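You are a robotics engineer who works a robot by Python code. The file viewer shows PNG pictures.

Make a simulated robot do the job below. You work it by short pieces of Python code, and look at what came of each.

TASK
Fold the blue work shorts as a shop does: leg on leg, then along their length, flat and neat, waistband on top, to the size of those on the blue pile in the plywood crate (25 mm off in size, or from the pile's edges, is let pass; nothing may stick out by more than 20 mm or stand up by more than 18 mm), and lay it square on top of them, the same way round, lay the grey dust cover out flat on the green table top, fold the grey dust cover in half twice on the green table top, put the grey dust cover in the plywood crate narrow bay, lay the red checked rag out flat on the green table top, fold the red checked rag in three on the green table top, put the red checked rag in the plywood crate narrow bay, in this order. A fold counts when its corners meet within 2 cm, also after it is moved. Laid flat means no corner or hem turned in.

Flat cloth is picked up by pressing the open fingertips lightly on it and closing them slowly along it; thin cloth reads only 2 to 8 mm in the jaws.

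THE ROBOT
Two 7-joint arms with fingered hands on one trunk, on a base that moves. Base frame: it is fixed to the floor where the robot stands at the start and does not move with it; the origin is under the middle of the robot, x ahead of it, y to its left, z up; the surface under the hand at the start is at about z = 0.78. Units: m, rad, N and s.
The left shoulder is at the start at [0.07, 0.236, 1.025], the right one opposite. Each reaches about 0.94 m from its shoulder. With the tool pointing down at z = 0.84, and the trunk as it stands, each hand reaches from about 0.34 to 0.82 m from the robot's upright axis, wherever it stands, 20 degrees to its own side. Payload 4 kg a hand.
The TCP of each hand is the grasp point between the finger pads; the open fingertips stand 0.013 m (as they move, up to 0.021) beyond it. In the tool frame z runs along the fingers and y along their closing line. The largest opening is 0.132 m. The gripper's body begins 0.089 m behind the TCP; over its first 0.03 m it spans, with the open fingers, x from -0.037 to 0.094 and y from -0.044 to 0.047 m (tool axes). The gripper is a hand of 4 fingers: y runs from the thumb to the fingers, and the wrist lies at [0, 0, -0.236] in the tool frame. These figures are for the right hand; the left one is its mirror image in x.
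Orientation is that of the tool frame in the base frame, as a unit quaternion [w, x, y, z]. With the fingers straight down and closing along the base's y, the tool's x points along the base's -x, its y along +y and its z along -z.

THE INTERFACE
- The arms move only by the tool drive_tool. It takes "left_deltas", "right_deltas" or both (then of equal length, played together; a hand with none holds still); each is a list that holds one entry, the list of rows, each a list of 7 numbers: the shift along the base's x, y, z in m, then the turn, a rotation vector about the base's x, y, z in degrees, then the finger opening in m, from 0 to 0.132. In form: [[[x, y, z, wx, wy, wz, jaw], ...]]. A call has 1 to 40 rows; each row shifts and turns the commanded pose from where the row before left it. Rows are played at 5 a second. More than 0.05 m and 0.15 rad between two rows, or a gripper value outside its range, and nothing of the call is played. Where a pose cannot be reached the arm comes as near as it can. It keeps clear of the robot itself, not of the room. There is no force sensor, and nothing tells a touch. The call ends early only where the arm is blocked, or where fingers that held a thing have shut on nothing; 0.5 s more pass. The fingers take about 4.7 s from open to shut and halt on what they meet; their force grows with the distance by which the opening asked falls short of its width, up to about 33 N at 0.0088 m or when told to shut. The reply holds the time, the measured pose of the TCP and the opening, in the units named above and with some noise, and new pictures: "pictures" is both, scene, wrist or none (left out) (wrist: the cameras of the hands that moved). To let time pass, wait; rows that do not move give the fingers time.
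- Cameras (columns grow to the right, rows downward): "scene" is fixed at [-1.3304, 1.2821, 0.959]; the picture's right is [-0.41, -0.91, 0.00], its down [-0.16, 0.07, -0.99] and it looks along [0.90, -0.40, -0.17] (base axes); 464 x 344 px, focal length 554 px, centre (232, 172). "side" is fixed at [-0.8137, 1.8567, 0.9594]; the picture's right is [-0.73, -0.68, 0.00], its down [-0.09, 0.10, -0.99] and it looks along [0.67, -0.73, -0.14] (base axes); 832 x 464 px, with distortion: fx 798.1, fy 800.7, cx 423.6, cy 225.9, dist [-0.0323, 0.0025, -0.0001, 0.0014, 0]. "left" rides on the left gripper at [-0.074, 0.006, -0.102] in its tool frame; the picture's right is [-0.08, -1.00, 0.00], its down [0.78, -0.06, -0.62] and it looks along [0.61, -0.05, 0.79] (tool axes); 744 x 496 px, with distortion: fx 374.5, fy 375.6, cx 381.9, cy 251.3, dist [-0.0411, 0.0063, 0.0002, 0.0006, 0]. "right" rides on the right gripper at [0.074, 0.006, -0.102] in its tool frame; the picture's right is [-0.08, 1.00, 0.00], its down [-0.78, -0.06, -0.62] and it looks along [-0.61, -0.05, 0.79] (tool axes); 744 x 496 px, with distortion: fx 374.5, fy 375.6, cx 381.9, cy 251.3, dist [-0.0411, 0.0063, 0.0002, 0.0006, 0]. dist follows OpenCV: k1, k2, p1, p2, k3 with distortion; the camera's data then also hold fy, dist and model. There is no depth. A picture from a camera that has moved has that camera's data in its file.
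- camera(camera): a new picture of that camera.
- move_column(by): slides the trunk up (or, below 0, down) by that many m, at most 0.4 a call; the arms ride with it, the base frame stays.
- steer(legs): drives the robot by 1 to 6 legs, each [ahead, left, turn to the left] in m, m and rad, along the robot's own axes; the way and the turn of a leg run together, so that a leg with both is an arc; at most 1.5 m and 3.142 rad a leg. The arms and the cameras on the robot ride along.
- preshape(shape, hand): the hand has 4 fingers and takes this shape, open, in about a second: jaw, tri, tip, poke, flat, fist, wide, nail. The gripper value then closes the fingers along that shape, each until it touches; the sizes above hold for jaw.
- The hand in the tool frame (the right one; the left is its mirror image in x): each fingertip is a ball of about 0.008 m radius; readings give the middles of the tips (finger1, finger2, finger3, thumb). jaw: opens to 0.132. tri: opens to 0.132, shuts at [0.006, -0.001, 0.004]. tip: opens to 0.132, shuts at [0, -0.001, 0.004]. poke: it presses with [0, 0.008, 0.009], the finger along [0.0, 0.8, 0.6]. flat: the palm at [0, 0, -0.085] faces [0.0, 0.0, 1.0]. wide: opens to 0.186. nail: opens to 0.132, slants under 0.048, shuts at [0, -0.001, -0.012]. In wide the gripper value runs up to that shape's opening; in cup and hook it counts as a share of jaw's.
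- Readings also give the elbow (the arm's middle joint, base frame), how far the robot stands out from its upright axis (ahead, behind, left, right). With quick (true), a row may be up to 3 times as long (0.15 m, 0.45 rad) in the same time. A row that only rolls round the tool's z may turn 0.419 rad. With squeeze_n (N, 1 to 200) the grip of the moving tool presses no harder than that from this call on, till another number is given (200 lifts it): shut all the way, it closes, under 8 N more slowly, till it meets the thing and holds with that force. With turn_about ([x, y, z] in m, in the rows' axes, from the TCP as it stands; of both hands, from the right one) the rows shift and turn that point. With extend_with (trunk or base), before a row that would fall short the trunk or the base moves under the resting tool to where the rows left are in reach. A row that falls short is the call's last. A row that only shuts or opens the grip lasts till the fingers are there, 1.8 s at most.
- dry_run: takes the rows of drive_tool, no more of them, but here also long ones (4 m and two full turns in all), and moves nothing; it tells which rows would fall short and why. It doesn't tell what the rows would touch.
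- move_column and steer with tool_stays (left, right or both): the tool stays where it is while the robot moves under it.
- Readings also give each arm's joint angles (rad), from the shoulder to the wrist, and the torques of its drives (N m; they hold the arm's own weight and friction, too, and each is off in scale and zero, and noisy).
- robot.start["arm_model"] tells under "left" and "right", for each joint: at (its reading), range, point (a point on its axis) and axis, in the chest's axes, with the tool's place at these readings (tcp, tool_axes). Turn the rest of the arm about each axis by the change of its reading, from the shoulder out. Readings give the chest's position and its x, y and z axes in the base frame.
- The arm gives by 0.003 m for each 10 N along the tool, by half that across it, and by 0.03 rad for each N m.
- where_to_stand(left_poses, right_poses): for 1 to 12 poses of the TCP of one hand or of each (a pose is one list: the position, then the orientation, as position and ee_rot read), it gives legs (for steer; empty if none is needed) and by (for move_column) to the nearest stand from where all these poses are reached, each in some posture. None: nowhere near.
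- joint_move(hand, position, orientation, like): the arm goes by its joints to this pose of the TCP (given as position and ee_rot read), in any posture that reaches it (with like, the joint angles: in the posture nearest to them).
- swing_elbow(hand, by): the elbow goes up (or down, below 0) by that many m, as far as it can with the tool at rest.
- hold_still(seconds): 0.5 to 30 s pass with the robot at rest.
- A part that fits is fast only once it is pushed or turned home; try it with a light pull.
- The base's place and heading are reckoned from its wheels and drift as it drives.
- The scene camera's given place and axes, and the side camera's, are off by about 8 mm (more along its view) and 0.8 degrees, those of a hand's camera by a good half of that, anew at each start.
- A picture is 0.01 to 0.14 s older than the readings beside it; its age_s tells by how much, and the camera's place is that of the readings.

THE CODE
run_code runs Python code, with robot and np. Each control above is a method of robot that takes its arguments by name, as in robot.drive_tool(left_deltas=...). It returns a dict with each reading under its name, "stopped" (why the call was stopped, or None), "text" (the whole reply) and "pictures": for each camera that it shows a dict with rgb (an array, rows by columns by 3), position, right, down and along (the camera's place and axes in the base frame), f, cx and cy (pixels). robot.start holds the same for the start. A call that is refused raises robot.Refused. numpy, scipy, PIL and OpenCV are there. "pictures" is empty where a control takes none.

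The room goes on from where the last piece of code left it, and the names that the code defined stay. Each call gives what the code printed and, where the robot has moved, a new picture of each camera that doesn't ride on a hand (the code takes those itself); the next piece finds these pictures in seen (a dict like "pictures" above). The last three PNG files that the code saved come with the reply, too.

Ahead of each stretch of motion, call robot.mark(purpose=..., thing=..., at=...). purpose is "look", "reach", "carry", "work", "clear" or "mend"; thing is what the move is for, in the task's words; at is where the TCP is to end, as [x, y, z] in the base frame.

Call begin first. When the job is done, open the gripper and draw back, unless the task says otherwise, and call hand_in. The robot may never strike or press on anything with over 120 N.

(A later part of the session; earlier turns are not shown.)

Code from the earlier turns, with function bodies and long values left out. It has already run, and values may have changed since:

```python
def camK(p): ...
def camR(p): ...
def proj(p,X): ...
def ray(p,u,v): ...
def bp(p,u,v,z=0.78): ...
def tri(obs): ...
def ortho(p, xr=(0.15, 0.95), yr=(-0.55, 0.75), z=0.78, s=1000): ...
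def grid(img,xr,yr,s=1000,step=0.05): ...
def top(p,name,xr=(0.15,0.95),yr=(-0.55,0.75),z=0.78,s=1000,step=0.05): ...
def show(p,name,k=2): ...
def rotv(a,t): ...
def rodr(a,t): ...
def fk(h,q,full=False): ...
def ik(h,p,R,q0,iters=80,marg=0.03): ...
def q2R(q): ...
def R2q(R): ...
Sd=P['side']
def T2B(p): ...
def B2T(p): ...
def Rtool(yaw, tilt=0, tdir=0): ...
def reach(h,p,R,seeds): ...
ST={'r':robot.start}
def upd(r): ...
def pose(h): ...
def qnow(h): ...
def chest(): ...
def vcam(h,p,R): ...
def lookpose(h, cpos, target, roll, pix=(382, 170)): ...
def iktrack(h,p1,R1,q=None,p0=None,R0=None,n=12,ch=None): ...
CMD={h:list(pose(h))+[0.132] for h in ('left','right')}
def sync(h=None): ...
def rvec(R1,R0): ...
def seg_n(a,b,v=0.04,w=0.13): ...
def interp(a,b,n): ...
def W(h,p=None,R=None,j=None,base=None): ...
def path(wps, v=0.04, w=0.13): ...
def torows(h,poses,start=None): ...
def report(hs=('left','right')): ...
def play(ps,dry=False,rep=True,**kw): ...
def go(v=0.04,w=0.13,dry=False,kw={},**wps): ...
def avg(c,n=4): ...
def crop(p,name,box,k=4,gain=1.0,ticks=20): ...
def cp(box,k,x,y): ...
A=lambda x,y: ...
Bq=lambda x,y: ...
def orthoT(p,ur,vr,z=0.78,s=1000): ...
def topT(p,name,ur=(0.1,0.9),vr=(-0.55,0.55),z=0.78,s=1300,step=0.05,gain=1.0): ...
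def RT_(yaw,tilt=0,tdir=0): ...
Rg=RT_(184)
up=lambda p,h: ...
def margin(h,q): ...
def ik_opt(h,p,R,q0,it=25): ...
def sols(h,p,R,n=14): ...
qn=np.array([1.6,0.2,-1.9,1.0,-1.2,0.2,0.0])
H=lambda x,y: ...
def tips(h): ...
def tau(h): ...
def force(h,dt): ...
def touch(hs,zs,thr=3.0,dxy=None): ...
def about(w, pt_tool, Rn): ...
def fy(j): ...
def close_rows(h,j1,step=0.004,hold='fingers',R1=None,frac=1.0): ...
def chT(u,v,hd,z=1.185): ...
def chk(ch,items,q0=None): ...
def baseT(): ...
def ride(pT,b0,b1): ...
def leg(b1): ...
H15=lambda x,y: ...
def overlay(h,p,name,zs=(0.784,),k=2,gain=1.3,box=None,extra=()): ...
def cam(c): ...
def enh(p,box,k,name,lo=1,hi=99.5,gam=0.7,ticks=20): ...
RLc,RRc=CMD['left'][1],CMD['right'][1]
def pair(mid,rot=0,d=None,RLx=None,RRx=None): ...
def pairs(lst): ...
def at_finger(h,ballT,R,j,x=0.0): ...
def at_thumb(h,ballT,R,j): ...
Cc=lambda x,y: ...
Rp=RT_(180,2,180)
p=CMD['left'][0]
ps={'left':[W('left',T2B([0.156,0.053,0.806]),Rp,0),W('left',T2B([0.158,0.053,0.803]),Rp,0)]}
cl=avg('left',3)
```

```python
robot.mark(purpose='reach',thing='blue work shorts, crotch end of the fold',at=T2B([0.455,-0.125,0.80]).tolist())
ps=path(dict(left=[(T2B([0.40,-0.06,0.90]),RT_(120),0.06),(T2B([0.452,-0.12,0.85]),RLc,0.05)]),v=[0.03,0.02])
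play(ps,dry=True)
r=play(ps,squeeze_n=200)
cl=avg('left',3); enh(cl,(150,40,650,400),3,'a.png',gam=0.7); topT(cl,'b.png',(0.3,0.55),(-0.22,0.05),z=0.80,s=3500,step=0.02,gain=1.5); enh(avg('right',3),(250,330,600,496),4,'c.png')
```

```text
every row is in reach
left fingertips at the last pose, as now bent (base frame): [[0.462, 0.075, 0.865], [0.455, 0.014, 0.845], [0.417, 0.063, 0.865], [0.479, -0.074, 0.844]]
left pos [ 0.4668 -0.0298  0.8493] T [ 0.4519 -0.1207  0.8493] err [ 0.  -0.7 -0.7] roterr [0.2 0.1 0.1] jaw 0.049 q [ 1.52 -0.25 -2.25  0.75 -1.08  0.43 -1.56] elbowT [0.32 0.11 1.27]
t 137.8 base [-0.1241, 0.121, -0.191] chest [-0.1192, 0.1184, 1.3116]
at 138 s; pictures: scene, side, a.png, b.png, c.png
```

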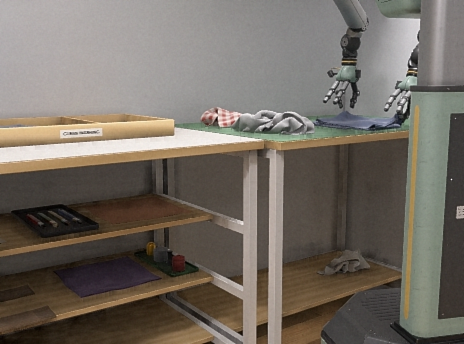

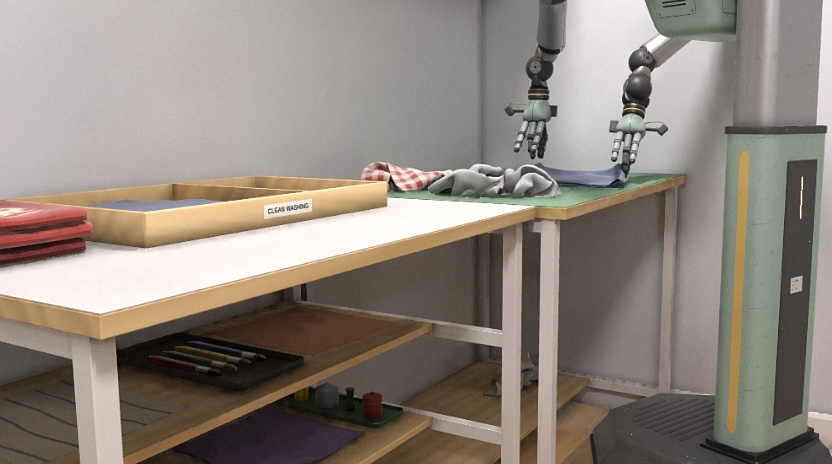

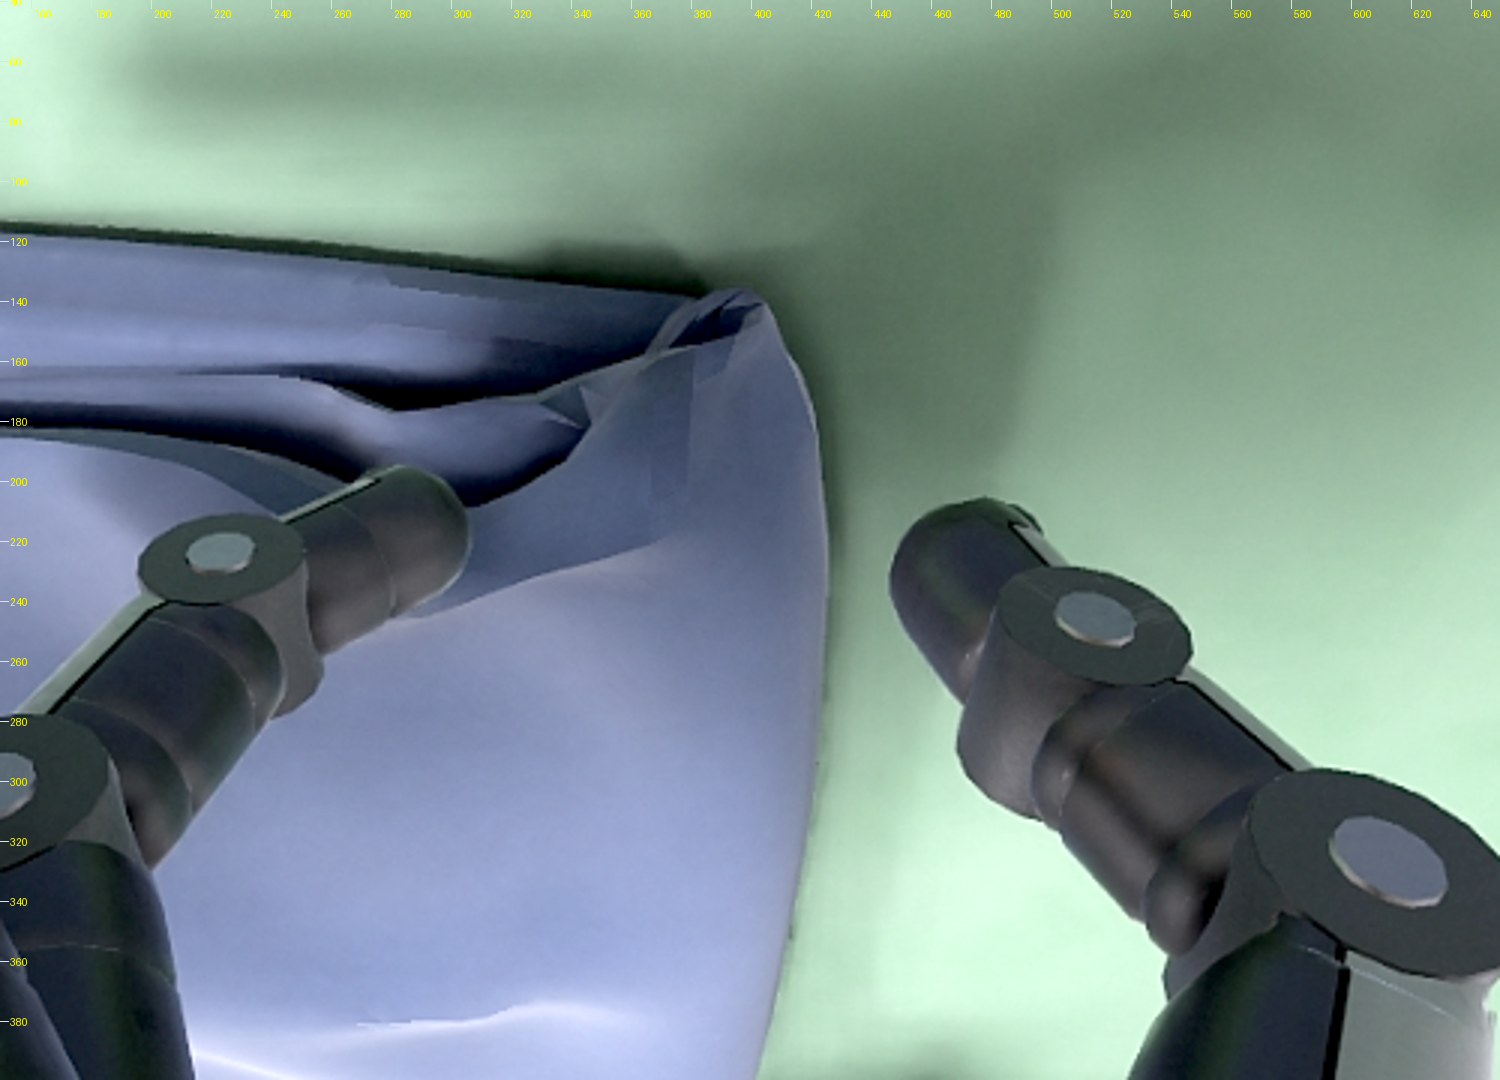

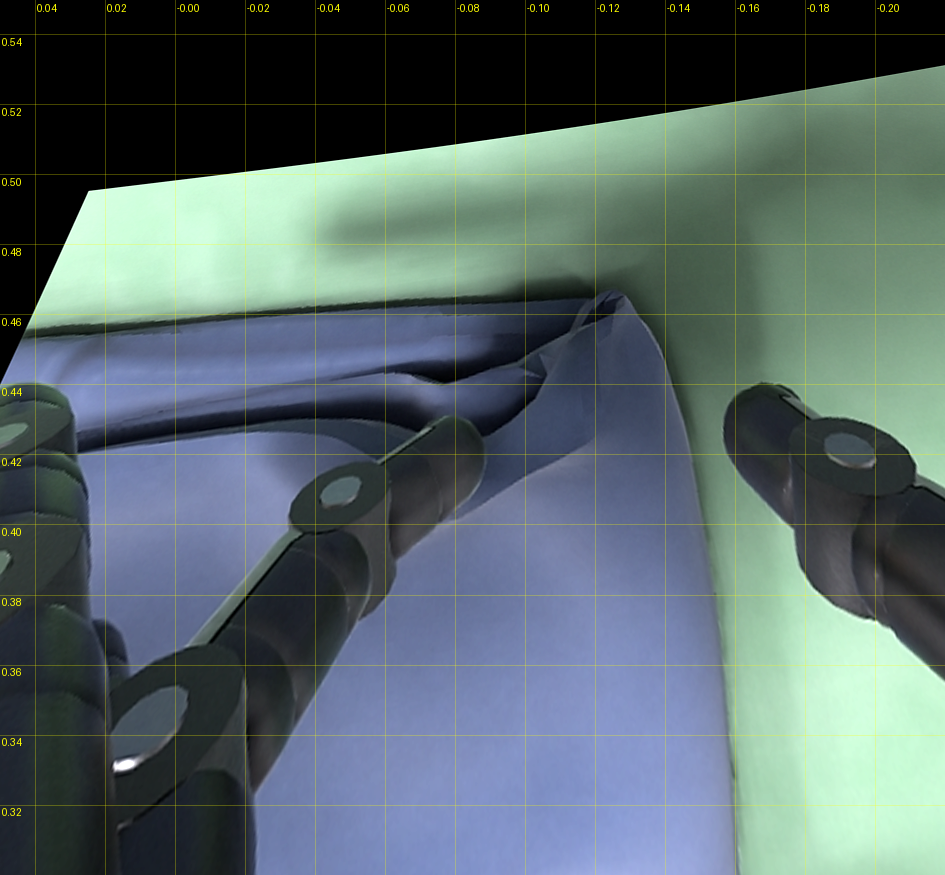

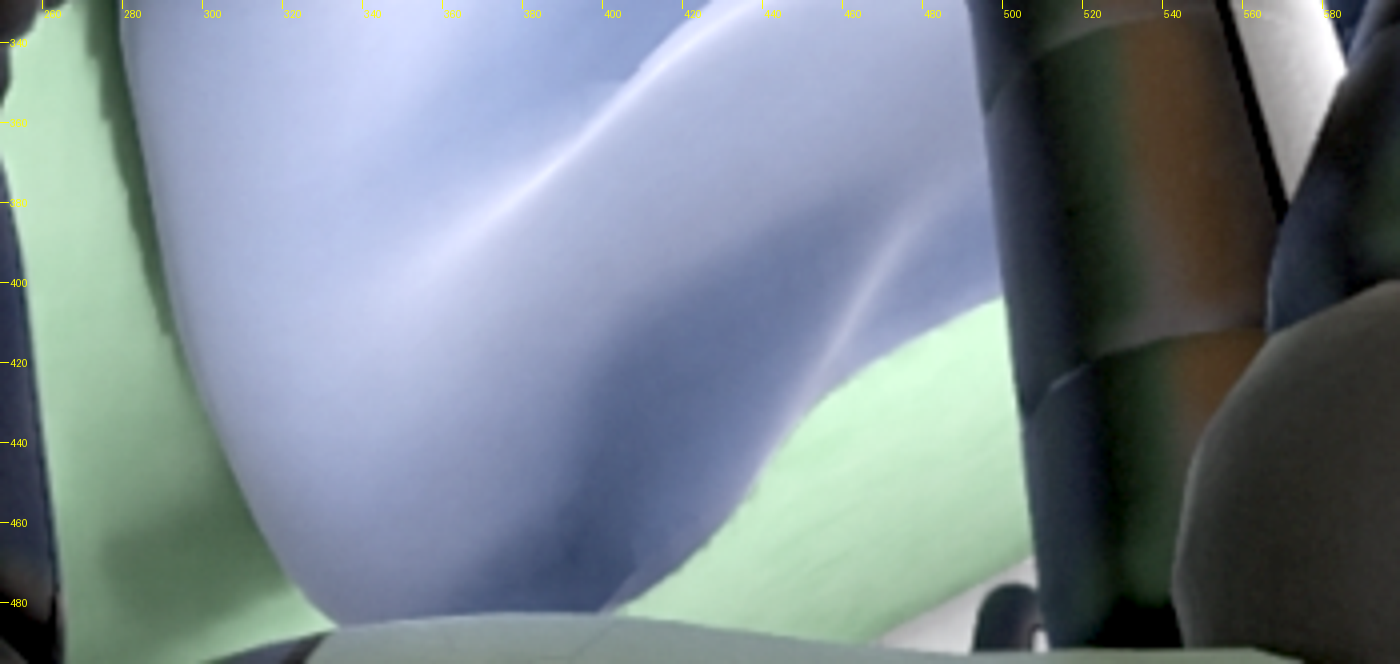

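```python
RL2=RT_(96,9,96)
ps=path(dict(left=[(T2B([0.455,-0.121,0.815]),RL2,0.04),(T2B([0.455,-0.121,0.801]),RL2,0.04)]),v=[0.01,0.007])
play(ps,dry=True)
r=play(ps)
print([B2T(t) for t in tips('left')])
cl=avg('left',3); enh(cl,(200,100,600,380),3,'a.png',gam=0.7)
```

```text
left hand would fall short: row 3, 4 (row 3: joint 2, 3 at its end (1 is at the shoulder); short by 0.007 m and 0.035 rad; the last pose is in reach with the trunk moved by -0.1 m; with extend_with the robot looks for a place from which the rows are in reach)
left fingertips at the last pose, as now bent (base frame): [[0.462, 0.071, 0.827], [0.46, 0.001, 0.801], [0.419, 0.054, 0.824], [0.48, -0.061, 0.792]]
left pos [ 0.4688 -0.03    0.8301] T [ 0.4538 -0.1213  0.8301] err [-1.1 -0.5 29.1] roterr [-3.2 -1.1 -1. ] jaw 0.041 q [ 1.46 -0.4  -2.54  0.55 -1.    0.68 -1.48] elbowT [0.28 0.08 1.25]
t 139.0 base [-0.1241, 0.121, -0.191] chest [-0.1192, 0.1184, 1.3111]
[array([ 0.4685, -0.0234,  0.8479]), array([ 0.4515, -0.0922,  0.8276]), array([ 0.4226, -0.0263,  0.8474]), array([ 0.4567, -0.1513,  0.823 ])]
at 139 s; pictures: scene, side, a.png
```

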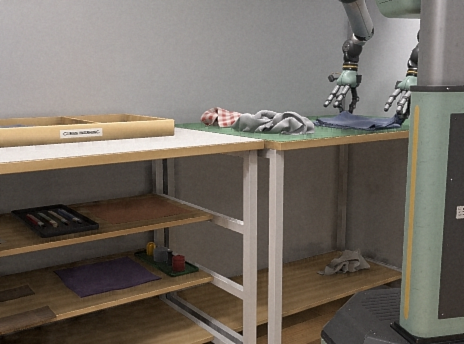

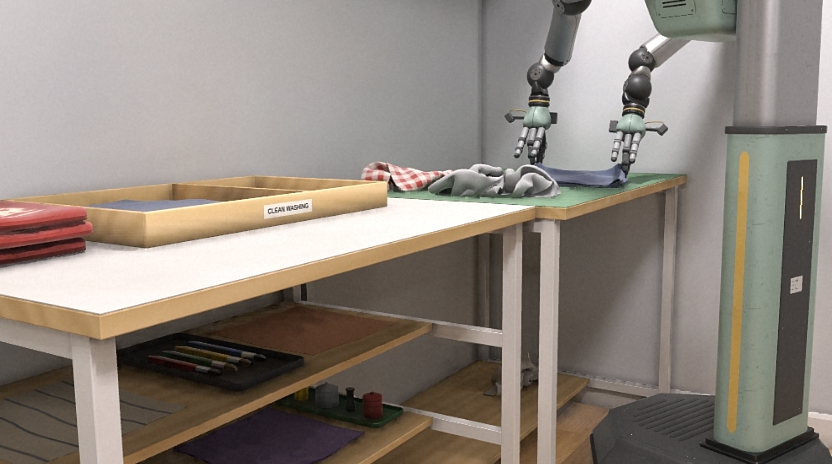

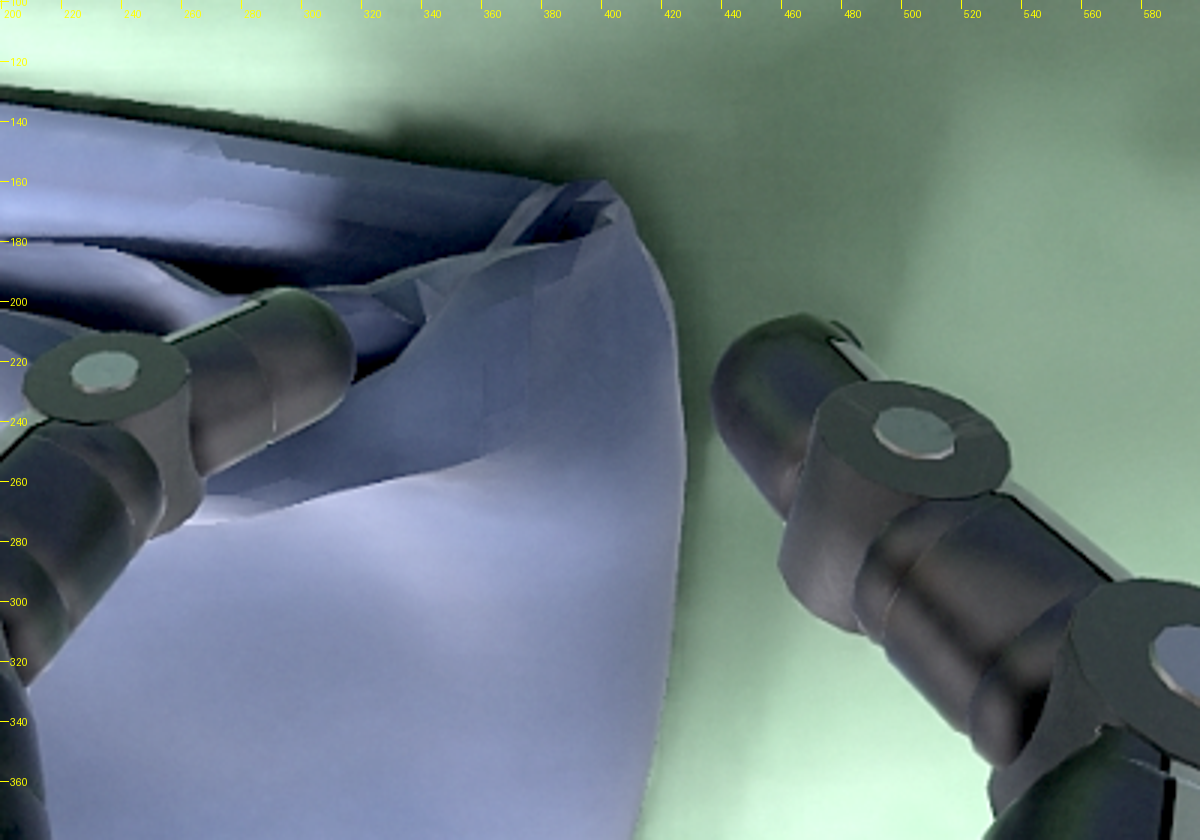

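```python
def ok(ps):
    r=play(ps,dry=True); return 'fall short' not in r['text']
sync('left')
RL2=RT_(96,3,96)
ps=path(dict(left=[(T2B([0.454,-0.120,0.822]),RL2,0.04),(T2B([0.454,-0.120,0.800]),RL2,0.04)]),v=[0.01,0.007])
if ok(ps):
    r=play(ps)
    print([B2T(t) for t in tips('left')])
    cl=avg('left',3); enh(cl,(200,100,600,380),3,'a.png',gam=0.7)
```

```text
every row is in reach
left fingertips at the last pose, as now bent (base frame): [[0.461, 0.072, 0.814], [0.459, 0.0, 0.797], [0.417, 0.058, 0.814], [0.477, -0.057, 0.795]]
left pos [ 0.4688 -0.0279  0.8008] T [ 0.4542 -0.1192  0.8008] err [0.1 0.8 0.8] roterr [0.2 0.2 0.1] jaw 0.0394 q [ 1.38 -0.37 -2.44  0.49 -1.01  0.57 -1.55] elbowT [0.29 0.08 1.23]
t 141.2 base [-0.1241, 0.121, -0.191] chest [-0.1191, 0.1183, 1.3098]
[array([ 0.4664, -0.0188,  0.8156]), array([ 0.4519, -0.0917,  0.7969]), array([ 0.4202, -0.0205,  0.8181]), array([ 0.4572, -0.1485,  0.7945])]
at 141 s; pictures: scene, side, a.png
```

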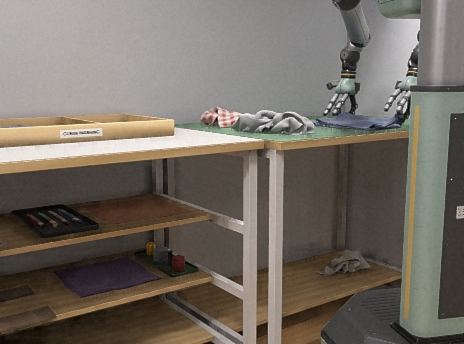

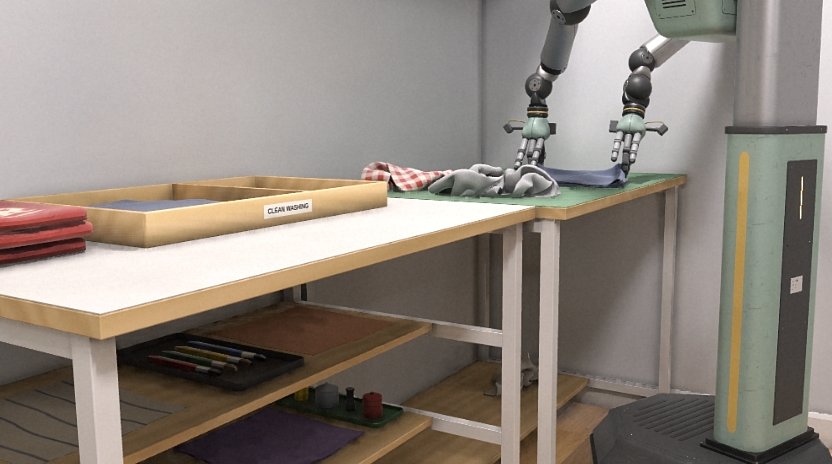

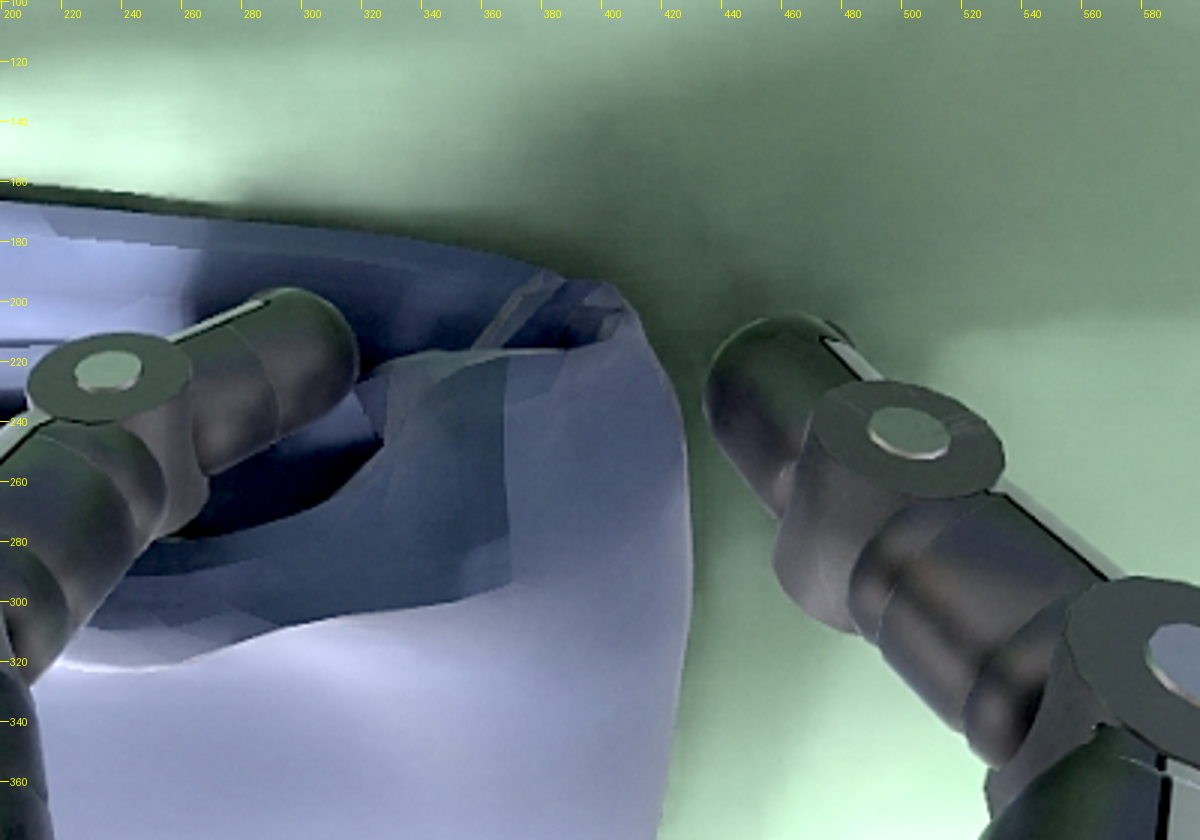

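```python
p=CMD['left'][0]
r=play({'left':[(up(p,-0.001),RL2,j) for j in (0.034,0.028,0.022,0.016,0.008,0,0)]})
print(ST['r']['left_fingertips'])
cl=avg('left',2); enh(cl,(200,100,600,380),3,'a.png',gam=0.7)
robot.mark(purpose='carry',thing='blue work shorts',at=T2B([0.51,1.19,0.83]).tolist())
ps=path(dict(left=[(T2B([0.456,-0.112,0.85]),RLc,0)],right=[(T2B([0.205,-0.122,0.85]),rodr(T2B([1,0,0]),np.radians(17))@RRc,0)]),v=0.009)
if ok(ps): r=play(ps)
print(ST['r']['left_fingertips'])
cl=avg('left',2); enh(cl,(100,60,650,420),2,'b.png',gam=0.7); crop(avg('side',2),'c.png',(480,120,700,220),6,1.2)
```

```text
left pos [ 0.4684 -0.0281  0.7995] T [ 0.4538 -0.1193  0.7995] err [-0.3  0.6  0.5] roterr [0.2 0.2 0.1] jaw 0.013 q [ 1.37 -0.37 -2.45  0.48 -1.01  0.58 -1.55] elbowT [0.28 0.08 1.22]
t 143.5 base [-0.1241, 0.121, -0.191] chest [-0.1193, 0.1183, 1.3098]
[[-0.0228, 0.0777, 0.0037], [-0.0001, 0.0056, 0.0015], [0.0226, 0.0811, 0.001], [0.0, -0.0118, 0.0018]]
every row is in reach
left fingertips at the last pose, as now bent (base frame): [[0.47, 0.062, 0.849], [0.467, -0.015, 0.849], [0.425, 0.053, 0.851], [0.472, -0.031, 0.848]]
right fingertips at the last pose, as now bent (base frame): [[0.174, -0.02, 0.87], [0.226, -0.082, 0.85], [0.217, -0.002, 0.873], [0.232, -0.094, 0.842]]
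left pos [ 0.4684 -0.0191  0.8496] T [ 0.4556 -0.1105  0.8496] err [-0.7  1.4 -0.4] roterr [0.2 0.  0.1] jaw 0.013 q [ 1.51 -0.21 -2.18  0.78 -1.12  0.36 -1.6 ] elbowT [0.33 0.12 1.27]
right pos [ 0.2253 -0.0795  0.8487] T [ 0.2054 -0.1221  0.8487] err [ 0.4 -0.  -1.3] roterr [0.4 0.2 0.2] jaw 0.0124 q [ 1.57  0.75 -2.15  2.04 -0.8  -0.01  0.59] elbowT [ 0.05 -0.41  1.29]
t 145.8 base [-0.1241, 0.121, -0.191] chest [-0.119, 0.1186, 1.3105]
[[-0.0228, 0.0777, 0.0037], [-0.0001, 0.0056, 0.0015], [0.0242, 0.077, 0.0022], [0.0, -0.0118, 0.0018]]
at 146 s; pictures: scene, side, a.png, b.png, c.png
```

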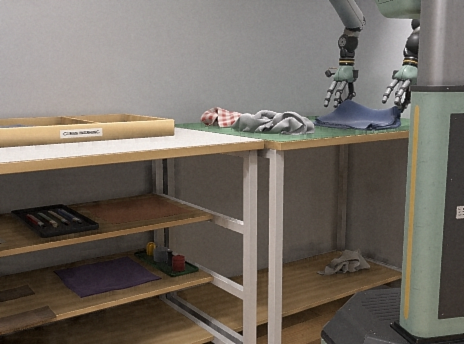

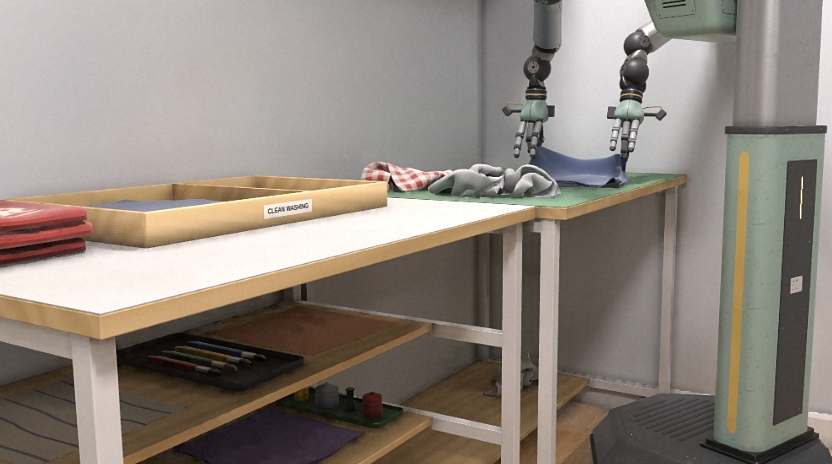

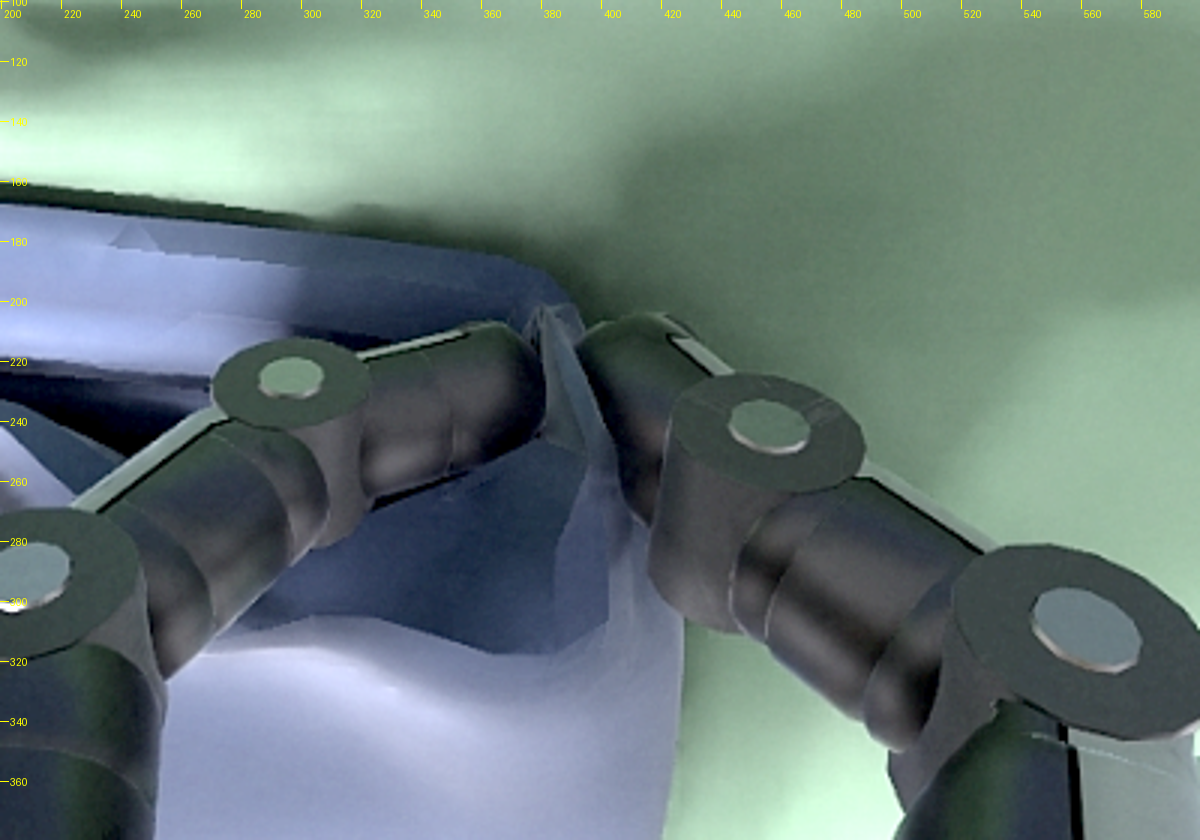

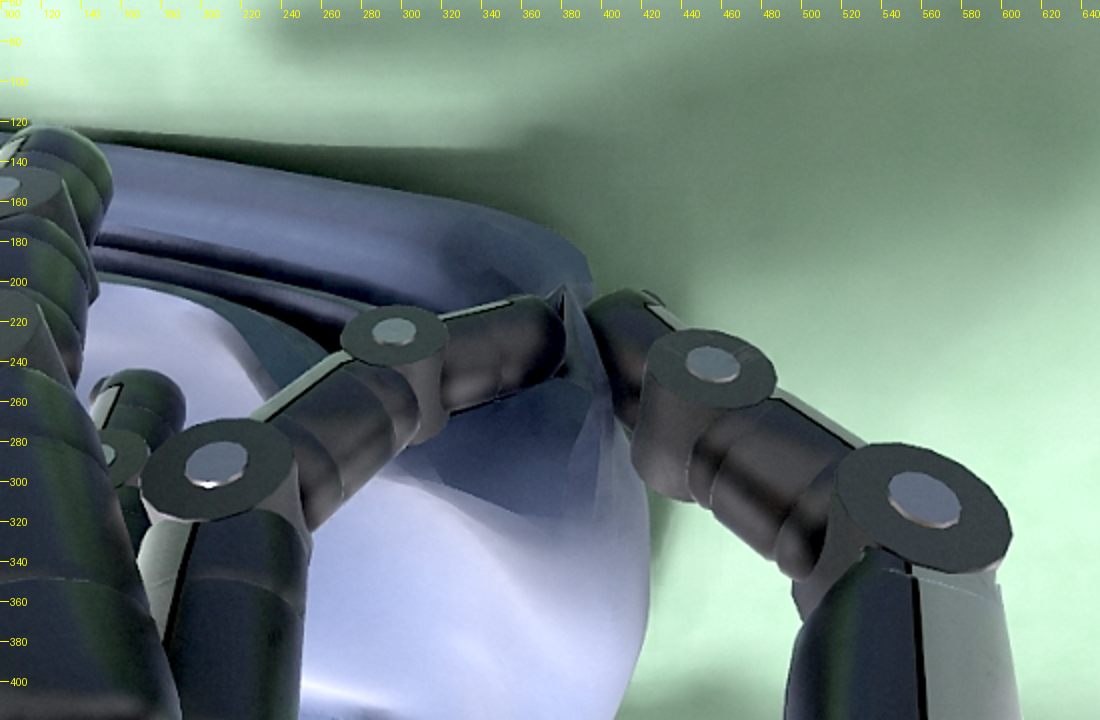

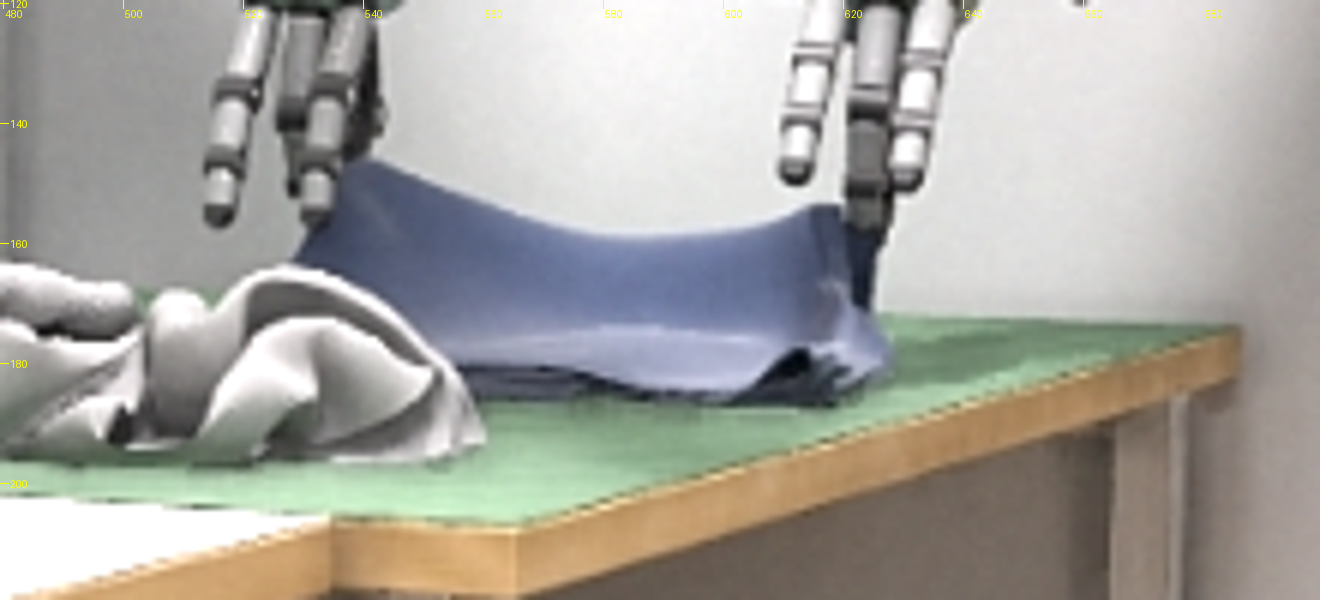

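```python
wp=[pair([0.33,v,z],d=d,RRx=rodr(T2B([1,0,0]),np.radians(t))@RRc) for (v,z,t,d) in ((-0.08,0.92,11,0.254),(-0.03,0.99,5,0.256),(0.02,1.05,0,0.256),(0.04,1.115,0,0.256))]
ps=path(pairs(wp),v=0.018)
if ok(ps): r=play(ps)
for h in ('left','right'): print(h,ST['r'][h+'_fingertips'])
r=upd(robot.hold_still(seconds=0.5)) if False else None
cl=avg('left',2);cr=avg('right',2); s2=avg('side',4)
show(cl,'a.png',1.3); show(cr,'b.png',1.3); enh(s2,(480,30,660,190),6,'c.png',hi=85)
```

```text
every row is in reach
left fingertips at the last pose, as now bent (base frame): [[0.44, 0.219, 1.114], [0.437, 0.142, 1.114], [0.396, 0.206, 1.115], [0.442, 0.126, 1.113]]
right fingertips at the last pose, as now bent (base frame): [[0.14, 0.134, 1.114], [0.193, 0.07, 1.116], [0.182, 0.152, 1.114], [0.199, 0.056, 1.111]]
left pos [0.4383 0.1381 1.1153] T [0.4569 0.0495 1.1153] err [-1.2  1.6  0.3] roterr [ 0.3 -0.2 -0. ] jaw 0.0128 q [ 2.17  0.34 -2.1   1.66 -1.27  0.53 -1.45] elbowT [0.36 0.31 1.49]
right pos [0.1916 0.0716 1.114 ] T [0.2019 0.0327 1.114 ] err [-0.4  0.3 -1. ] roterr [ 0.1  0.  -0.1] jaw 0.0124 q [ 2.1   0.22 -1.63  2.25 -1.23  0.44  1.51] elbowT [ 0.14 -0.26  1.48]
t 150.8 base [-0.1241, 0.121, -0.191] chest [-0.119, 0.1208, 1.3103]
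left [[-0.0228, 0.0777, 0.0037], [-0.0001, 0.0056, 0.0015], [0.0242, 0.077, 0.0022], [0.0, -0.0118, 0.0018]]
right [[0.023, 0.078, 0.0034], [0.0005, -0.0018, -0.0018], [-0.0226, 0.0786, 0.0024], [-0.0004, -0.0165, 0.0023]]
at 152 s; pictures: scene, side, a.png, b.png, c.png
```

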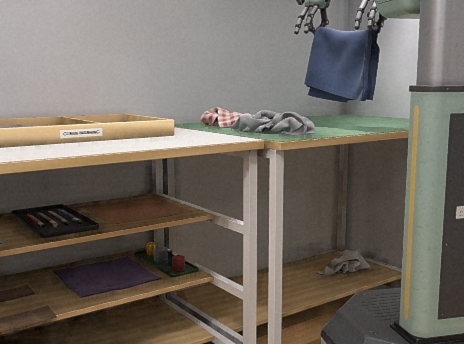

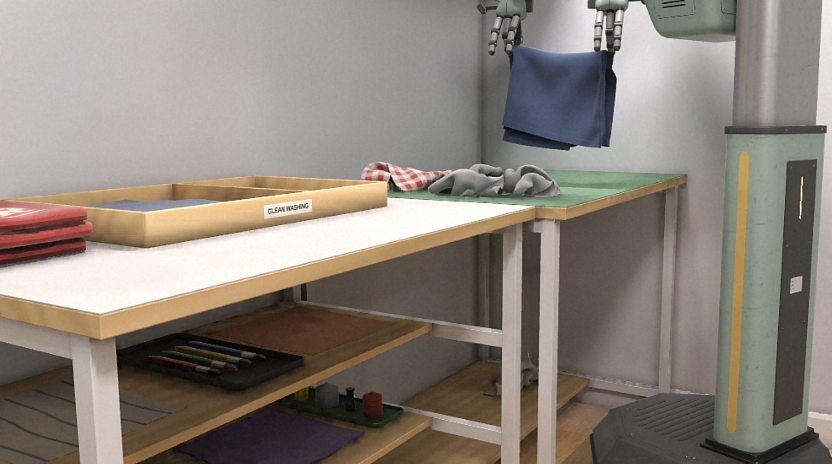

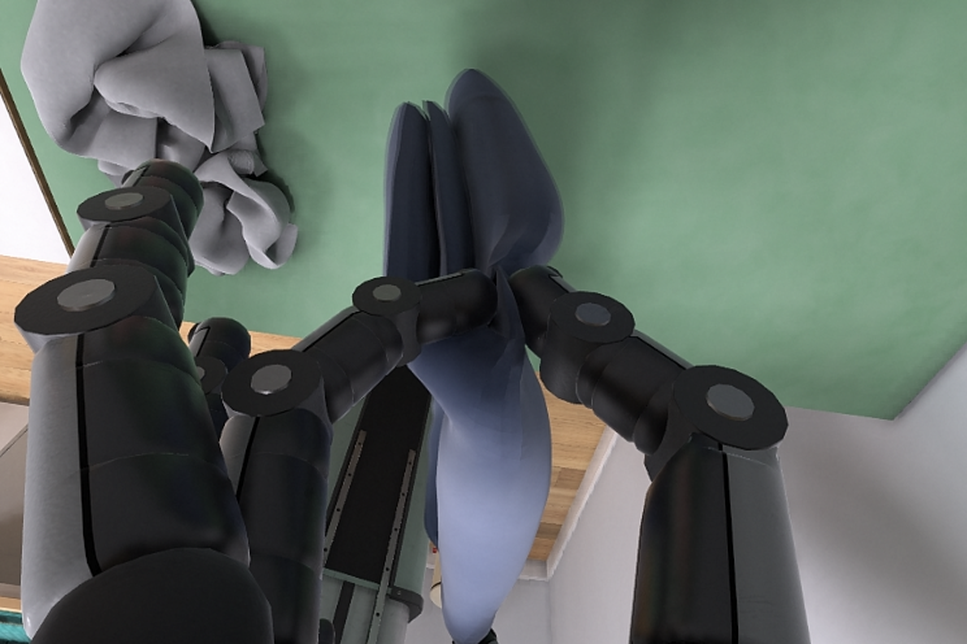

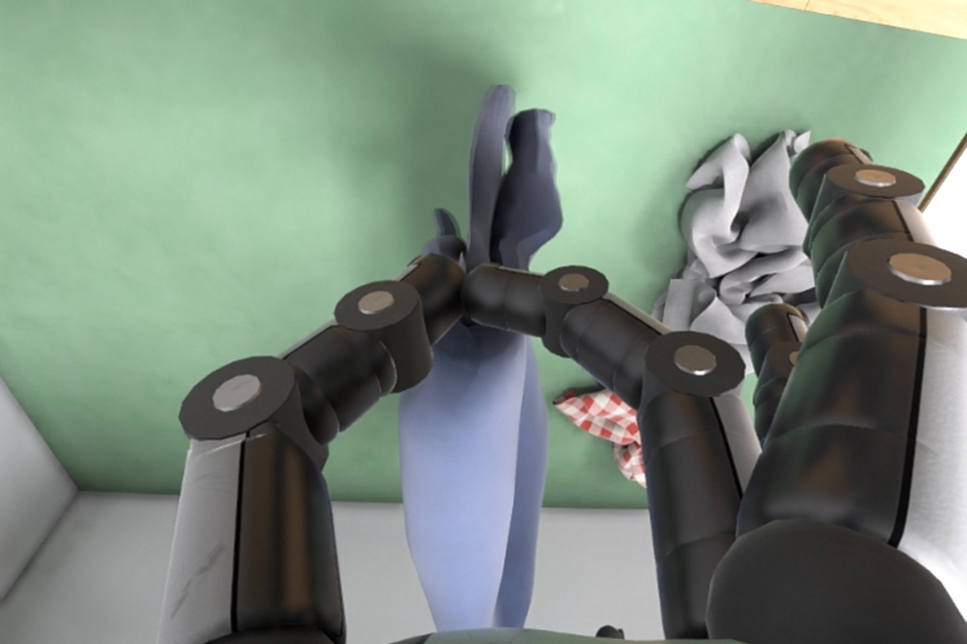

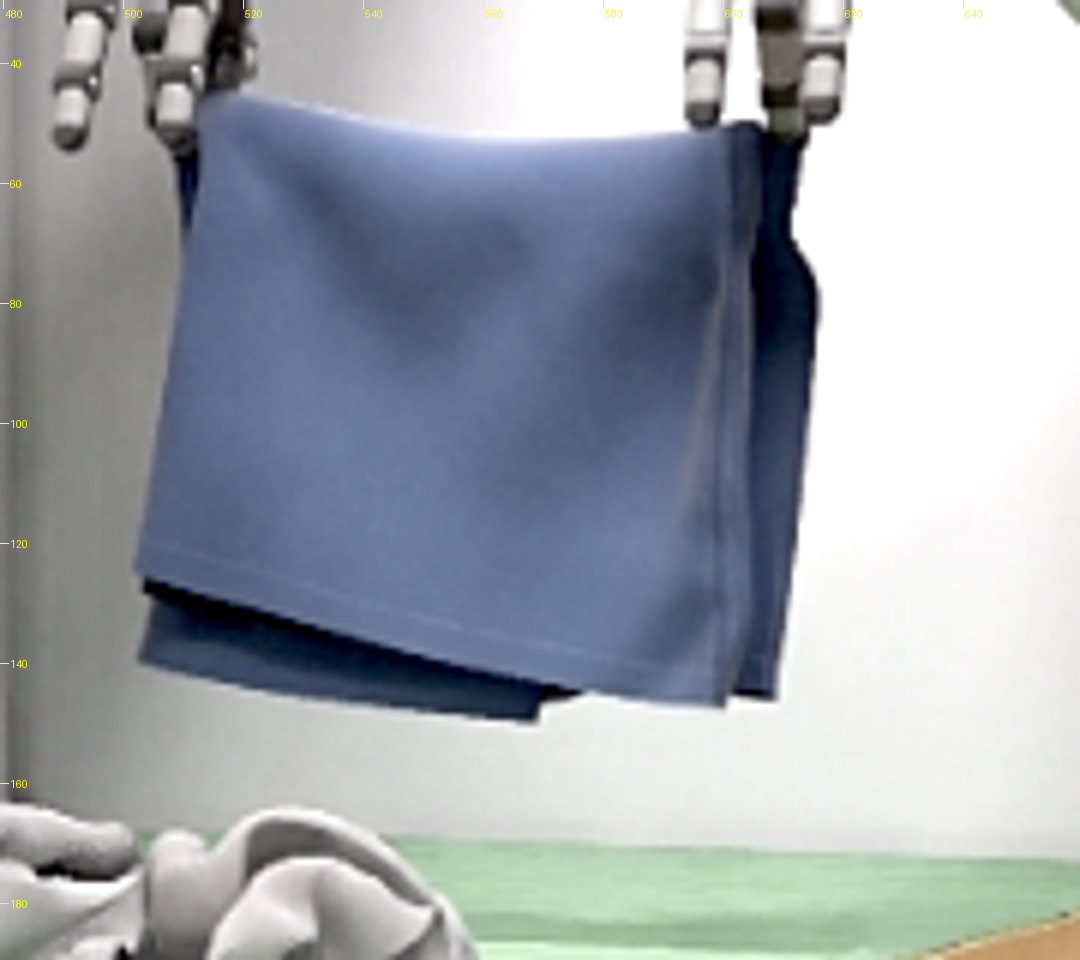

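```python
def hitT(p,u,v,axis,val):
    r=B2T(ray(p,u,v)); o=B2T(p['position']); return o+r*(val-o[axis])/r[axis]
for n,a in dict(upper=(862,650),lower=(862,838),rail_low=(1005,870),legfoot=(1022,925)).items(): print(n,hitT(Sd,*H(*a),1,0.56))
print('left leg',hitT(Sd,*H(195,800),0,0.235),'right legs',hitT(Sd,*H(1022,600),0,0.235),hitT(Sd,*H(1098,600),0,0.17))
print('base top',hitT(Sd,*H(1250,747),1,-0.05), hitT(Sd,*H(1140,830),0,0.25))
Rc_=RT_(180)
for ub in (0.04,0.08):
  for zt in (1.31,):
    print(ub,zt)
    chk(chT(ub,1.08,0,zt),[('left',[0.76,1.208,1.08],RT_(180,15,0)),('right',[0.76,0.952,1.10],RT_(180,15,0)),('left',[0.76,1.208,1.08],Rc_),('left',[0.52,1.208,0.83],Rc_),('right',[0.505,0.952,0.83],Rc_),('left',[ub+0.45,1.208,1.11],Rc_)],q0=qn)
```

```text
upper [0.4151 0.56   0.5183]
lower [0.4149 0.56   0.3093]
rail_low [0.2434 0.56   0.3099]
legfoot [0.2232 0.56   0.2549]
left leg [0.235  1.5055 0.6815] right legs [0.235  0.5474 0.592 ] [0.17   0.5066 0.5918]
base top [ 0.1767 -0.05    0.2796] [0.25   0.1568 0.218 ]
0.04 1.31
   l [0.76, 1.208, 1.08] [ 1.94  0.2  -2.13  1.1  -1.13  0.33 -0.63] e 0.0 m 0.34 elb [0.44 1.36 1.42]
   r [0.76, 0.952, 1.1] [ 1.98  0.18 -2.15  1.09 -1.14  0.38 -0.62] e 0.0 m 0.33 elb [0.43 0.81 1.43]
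   l [0.76, 1.208, 1.08] [ 1.84 -0.12 -2.54  0.52 -1.23  0.99 -0.88] e 0.007 m 0.03 elb [0.44 1.25 1.38]
   l [0.52, 1.208, 0.83] [ 1.52  0.44 -2.06  1.7  -1.07 -0.11 -0.33] e 0.0 m 0.39 elb [0.43 1.44 1.28]
   r [0.505, 0.952, 0.83] [ 1.52  0.45 -2.06  1.75 -1.07 -0.13 -0.29] e 0.0 m 0.39 elb [0.43 0.72 1.28]
   l [0.49, 1.208, 1.11] [ 2.3   0.49 -2.12  2.07 -1.12  0.47 -0.05] e 0.0 m 0.35 elb [0.36 1.45 1.51]
0.08 1.31
   l [0.76, 1.208, 1.08] [ 2.    0.29 -2.12  1.35 -1.11  0.27 -0.5 ] e 0.0 m 0.35 elb [0.46 1.39 1.44]
   r [0.76, 0.952, 1.1] [ 2.04  0.28 -2.13  1.34 -1.12  0.31 -0.5 ] e 0.0 m 0.34 elb [0.46 0.77 1.45]
   l [0.76, 1.208, 1.08] [ 1.96  0.05 -2.34  0.9  -1.21  0.76 -0.72] e 0.0 m 0.23 elb [0.48 1.31 1.42]
   l [0.52, 1.208, 0.83] [ 1.52  0.48 -2.07  1.84 -1.07 -0.18 -0.24] e 0.0 m 0.39 elb [0.47 1.45 1.28]
   r [0.505, 0.952, 0.83] [ 1.52  0.48 -2.07  1.89 -1.08 -0.2  -0.2 ] e 0.0 m 0.39 elb [0.47 0.71 1.28]
   l [0.53, 1.208, 1.11] [ 2.3   0.49 -2.12  2.07 -1.12  0.47 -0.05] e 0.0 m 0.35 elb [0.4  1.45 1.51]
at 152 s; pictures: none, as the robot has not moved
```

```python
def pair2(mid,rot,d=0.256,dz=0.0,RLx=None,RRx=None,du=0.0):
    a,b=pair(mid,rot,d,RLx,RRx)
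    return (a[0]+[0,0,-dz]+T2B([du,0,0]),a[1],0),b
robot.mark(purpose='carry',thing='blue work shorts',at=T2B([0.51,1.19,0.83]).tolist())
wp=[pair2([0.33-0.007*s,0.04-0.069*s,1.115+0.045*s],64.6*s,d=0.256-0.001*s,dz=0.022*s) for s in np.linspace(0,1,9)[1:]]
ps=path(pairs(wp),v=0.02,w=0.075)
if ok(ps):
    r=play(ps)
    def legs_through(bs):
        out=[]; b0=baseT()
        for b1 in bs:
            a=np.radians(b1[2]-b0[2]); d=rodr(np.array([0,0,1.]),-np.radians(b0[2]))@np.array([b1[0]-b0[0],b1[1]-b0[1],0])
            t=np.linalg.solve(np.array([[np.sin(a),-(1-np.cos(a))],[1-np.cos(a),np.sin(a)]])/a,d[:2]) if abs(a)>1e-4 else d[:2]
            out.append([float(t[0]),float(t[1]),float(a)]); b0=b1
        return out
    lg=legs_through([(-0.23,0.25,0.0),(-0.23,0.76,0.0),(0.04,1.08,0.0)]); print(lg)
    for h in ('left','right'): print(h,ST['r'][h+'_fingertips'])
    cl=cam('left');cr=cam('right'); show(cl,'a.png',1.3); show(cr,'b.png',1.3)
```

```text
every row is in reach
left fingertips at the last pose, as now bent (base frame): [[0.272, 0.197, 1.137], [0.34, 0.162, 1.137], [0.265, 0.152, 1.137], [0.357, 0.159, 1.135]]
right fingertips at the last pose, as now bent (base frame): [[0.22, -0.11, 1.159], [0.301, -0.09, 1.161], [0.222, -0.064, 1.159], [0.316, -0.091, 1.156]]
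left pos [0.345  0.1605 1.1383] T [0.3698 0.0898 1.1383] err [-1.   0.3  0.3] roterr [ 0.1 -0.1  0.2] jaw 0.0126 q [ 2.3   0.5  -2.03  2.03 -1.23  0.56 -0.08] elbowT [0.34 0.37 1.51]
right pos [ 0.299  -0.091   1.1584] T [ 0.2754 -0.1478  1.1584] err [ 0.1 -0.5 -1.6] roterr [-0.3  0.1 -0.2] jaw 0.0122 q [ 2.36  0.48 -2.06  2.   -1.22  0.62 -0.26] elbowT [ 0.04 -0.32  1.53]
t 155.5 base [-0.1241, 0.121, -0.191] chest [-0.1192, 0.1203, 1.3104]
[[-0.15612491097981468, 0.08066264043720572, 0.38971469015752835], [0.0, 0.51, 0.0], [0.27, 0.32000000000000006, 0.0]]
left [[-0.0228, 0.0777, 0.0037], [-0.0001, 0.0056, 0.0015], [0.0242, 0.077, 0.0022], [0.0, -0.0118, 0.0018]]
right [[0.023, 0.078, 0.0034], [0.0001, -0.0026, -0.0009], [-0.0226, 0.0786, 0.0024], [-0.0004, -0.0165, 0.0023]]
at 156 s; pictures: scene, side, a.png, b.png
```

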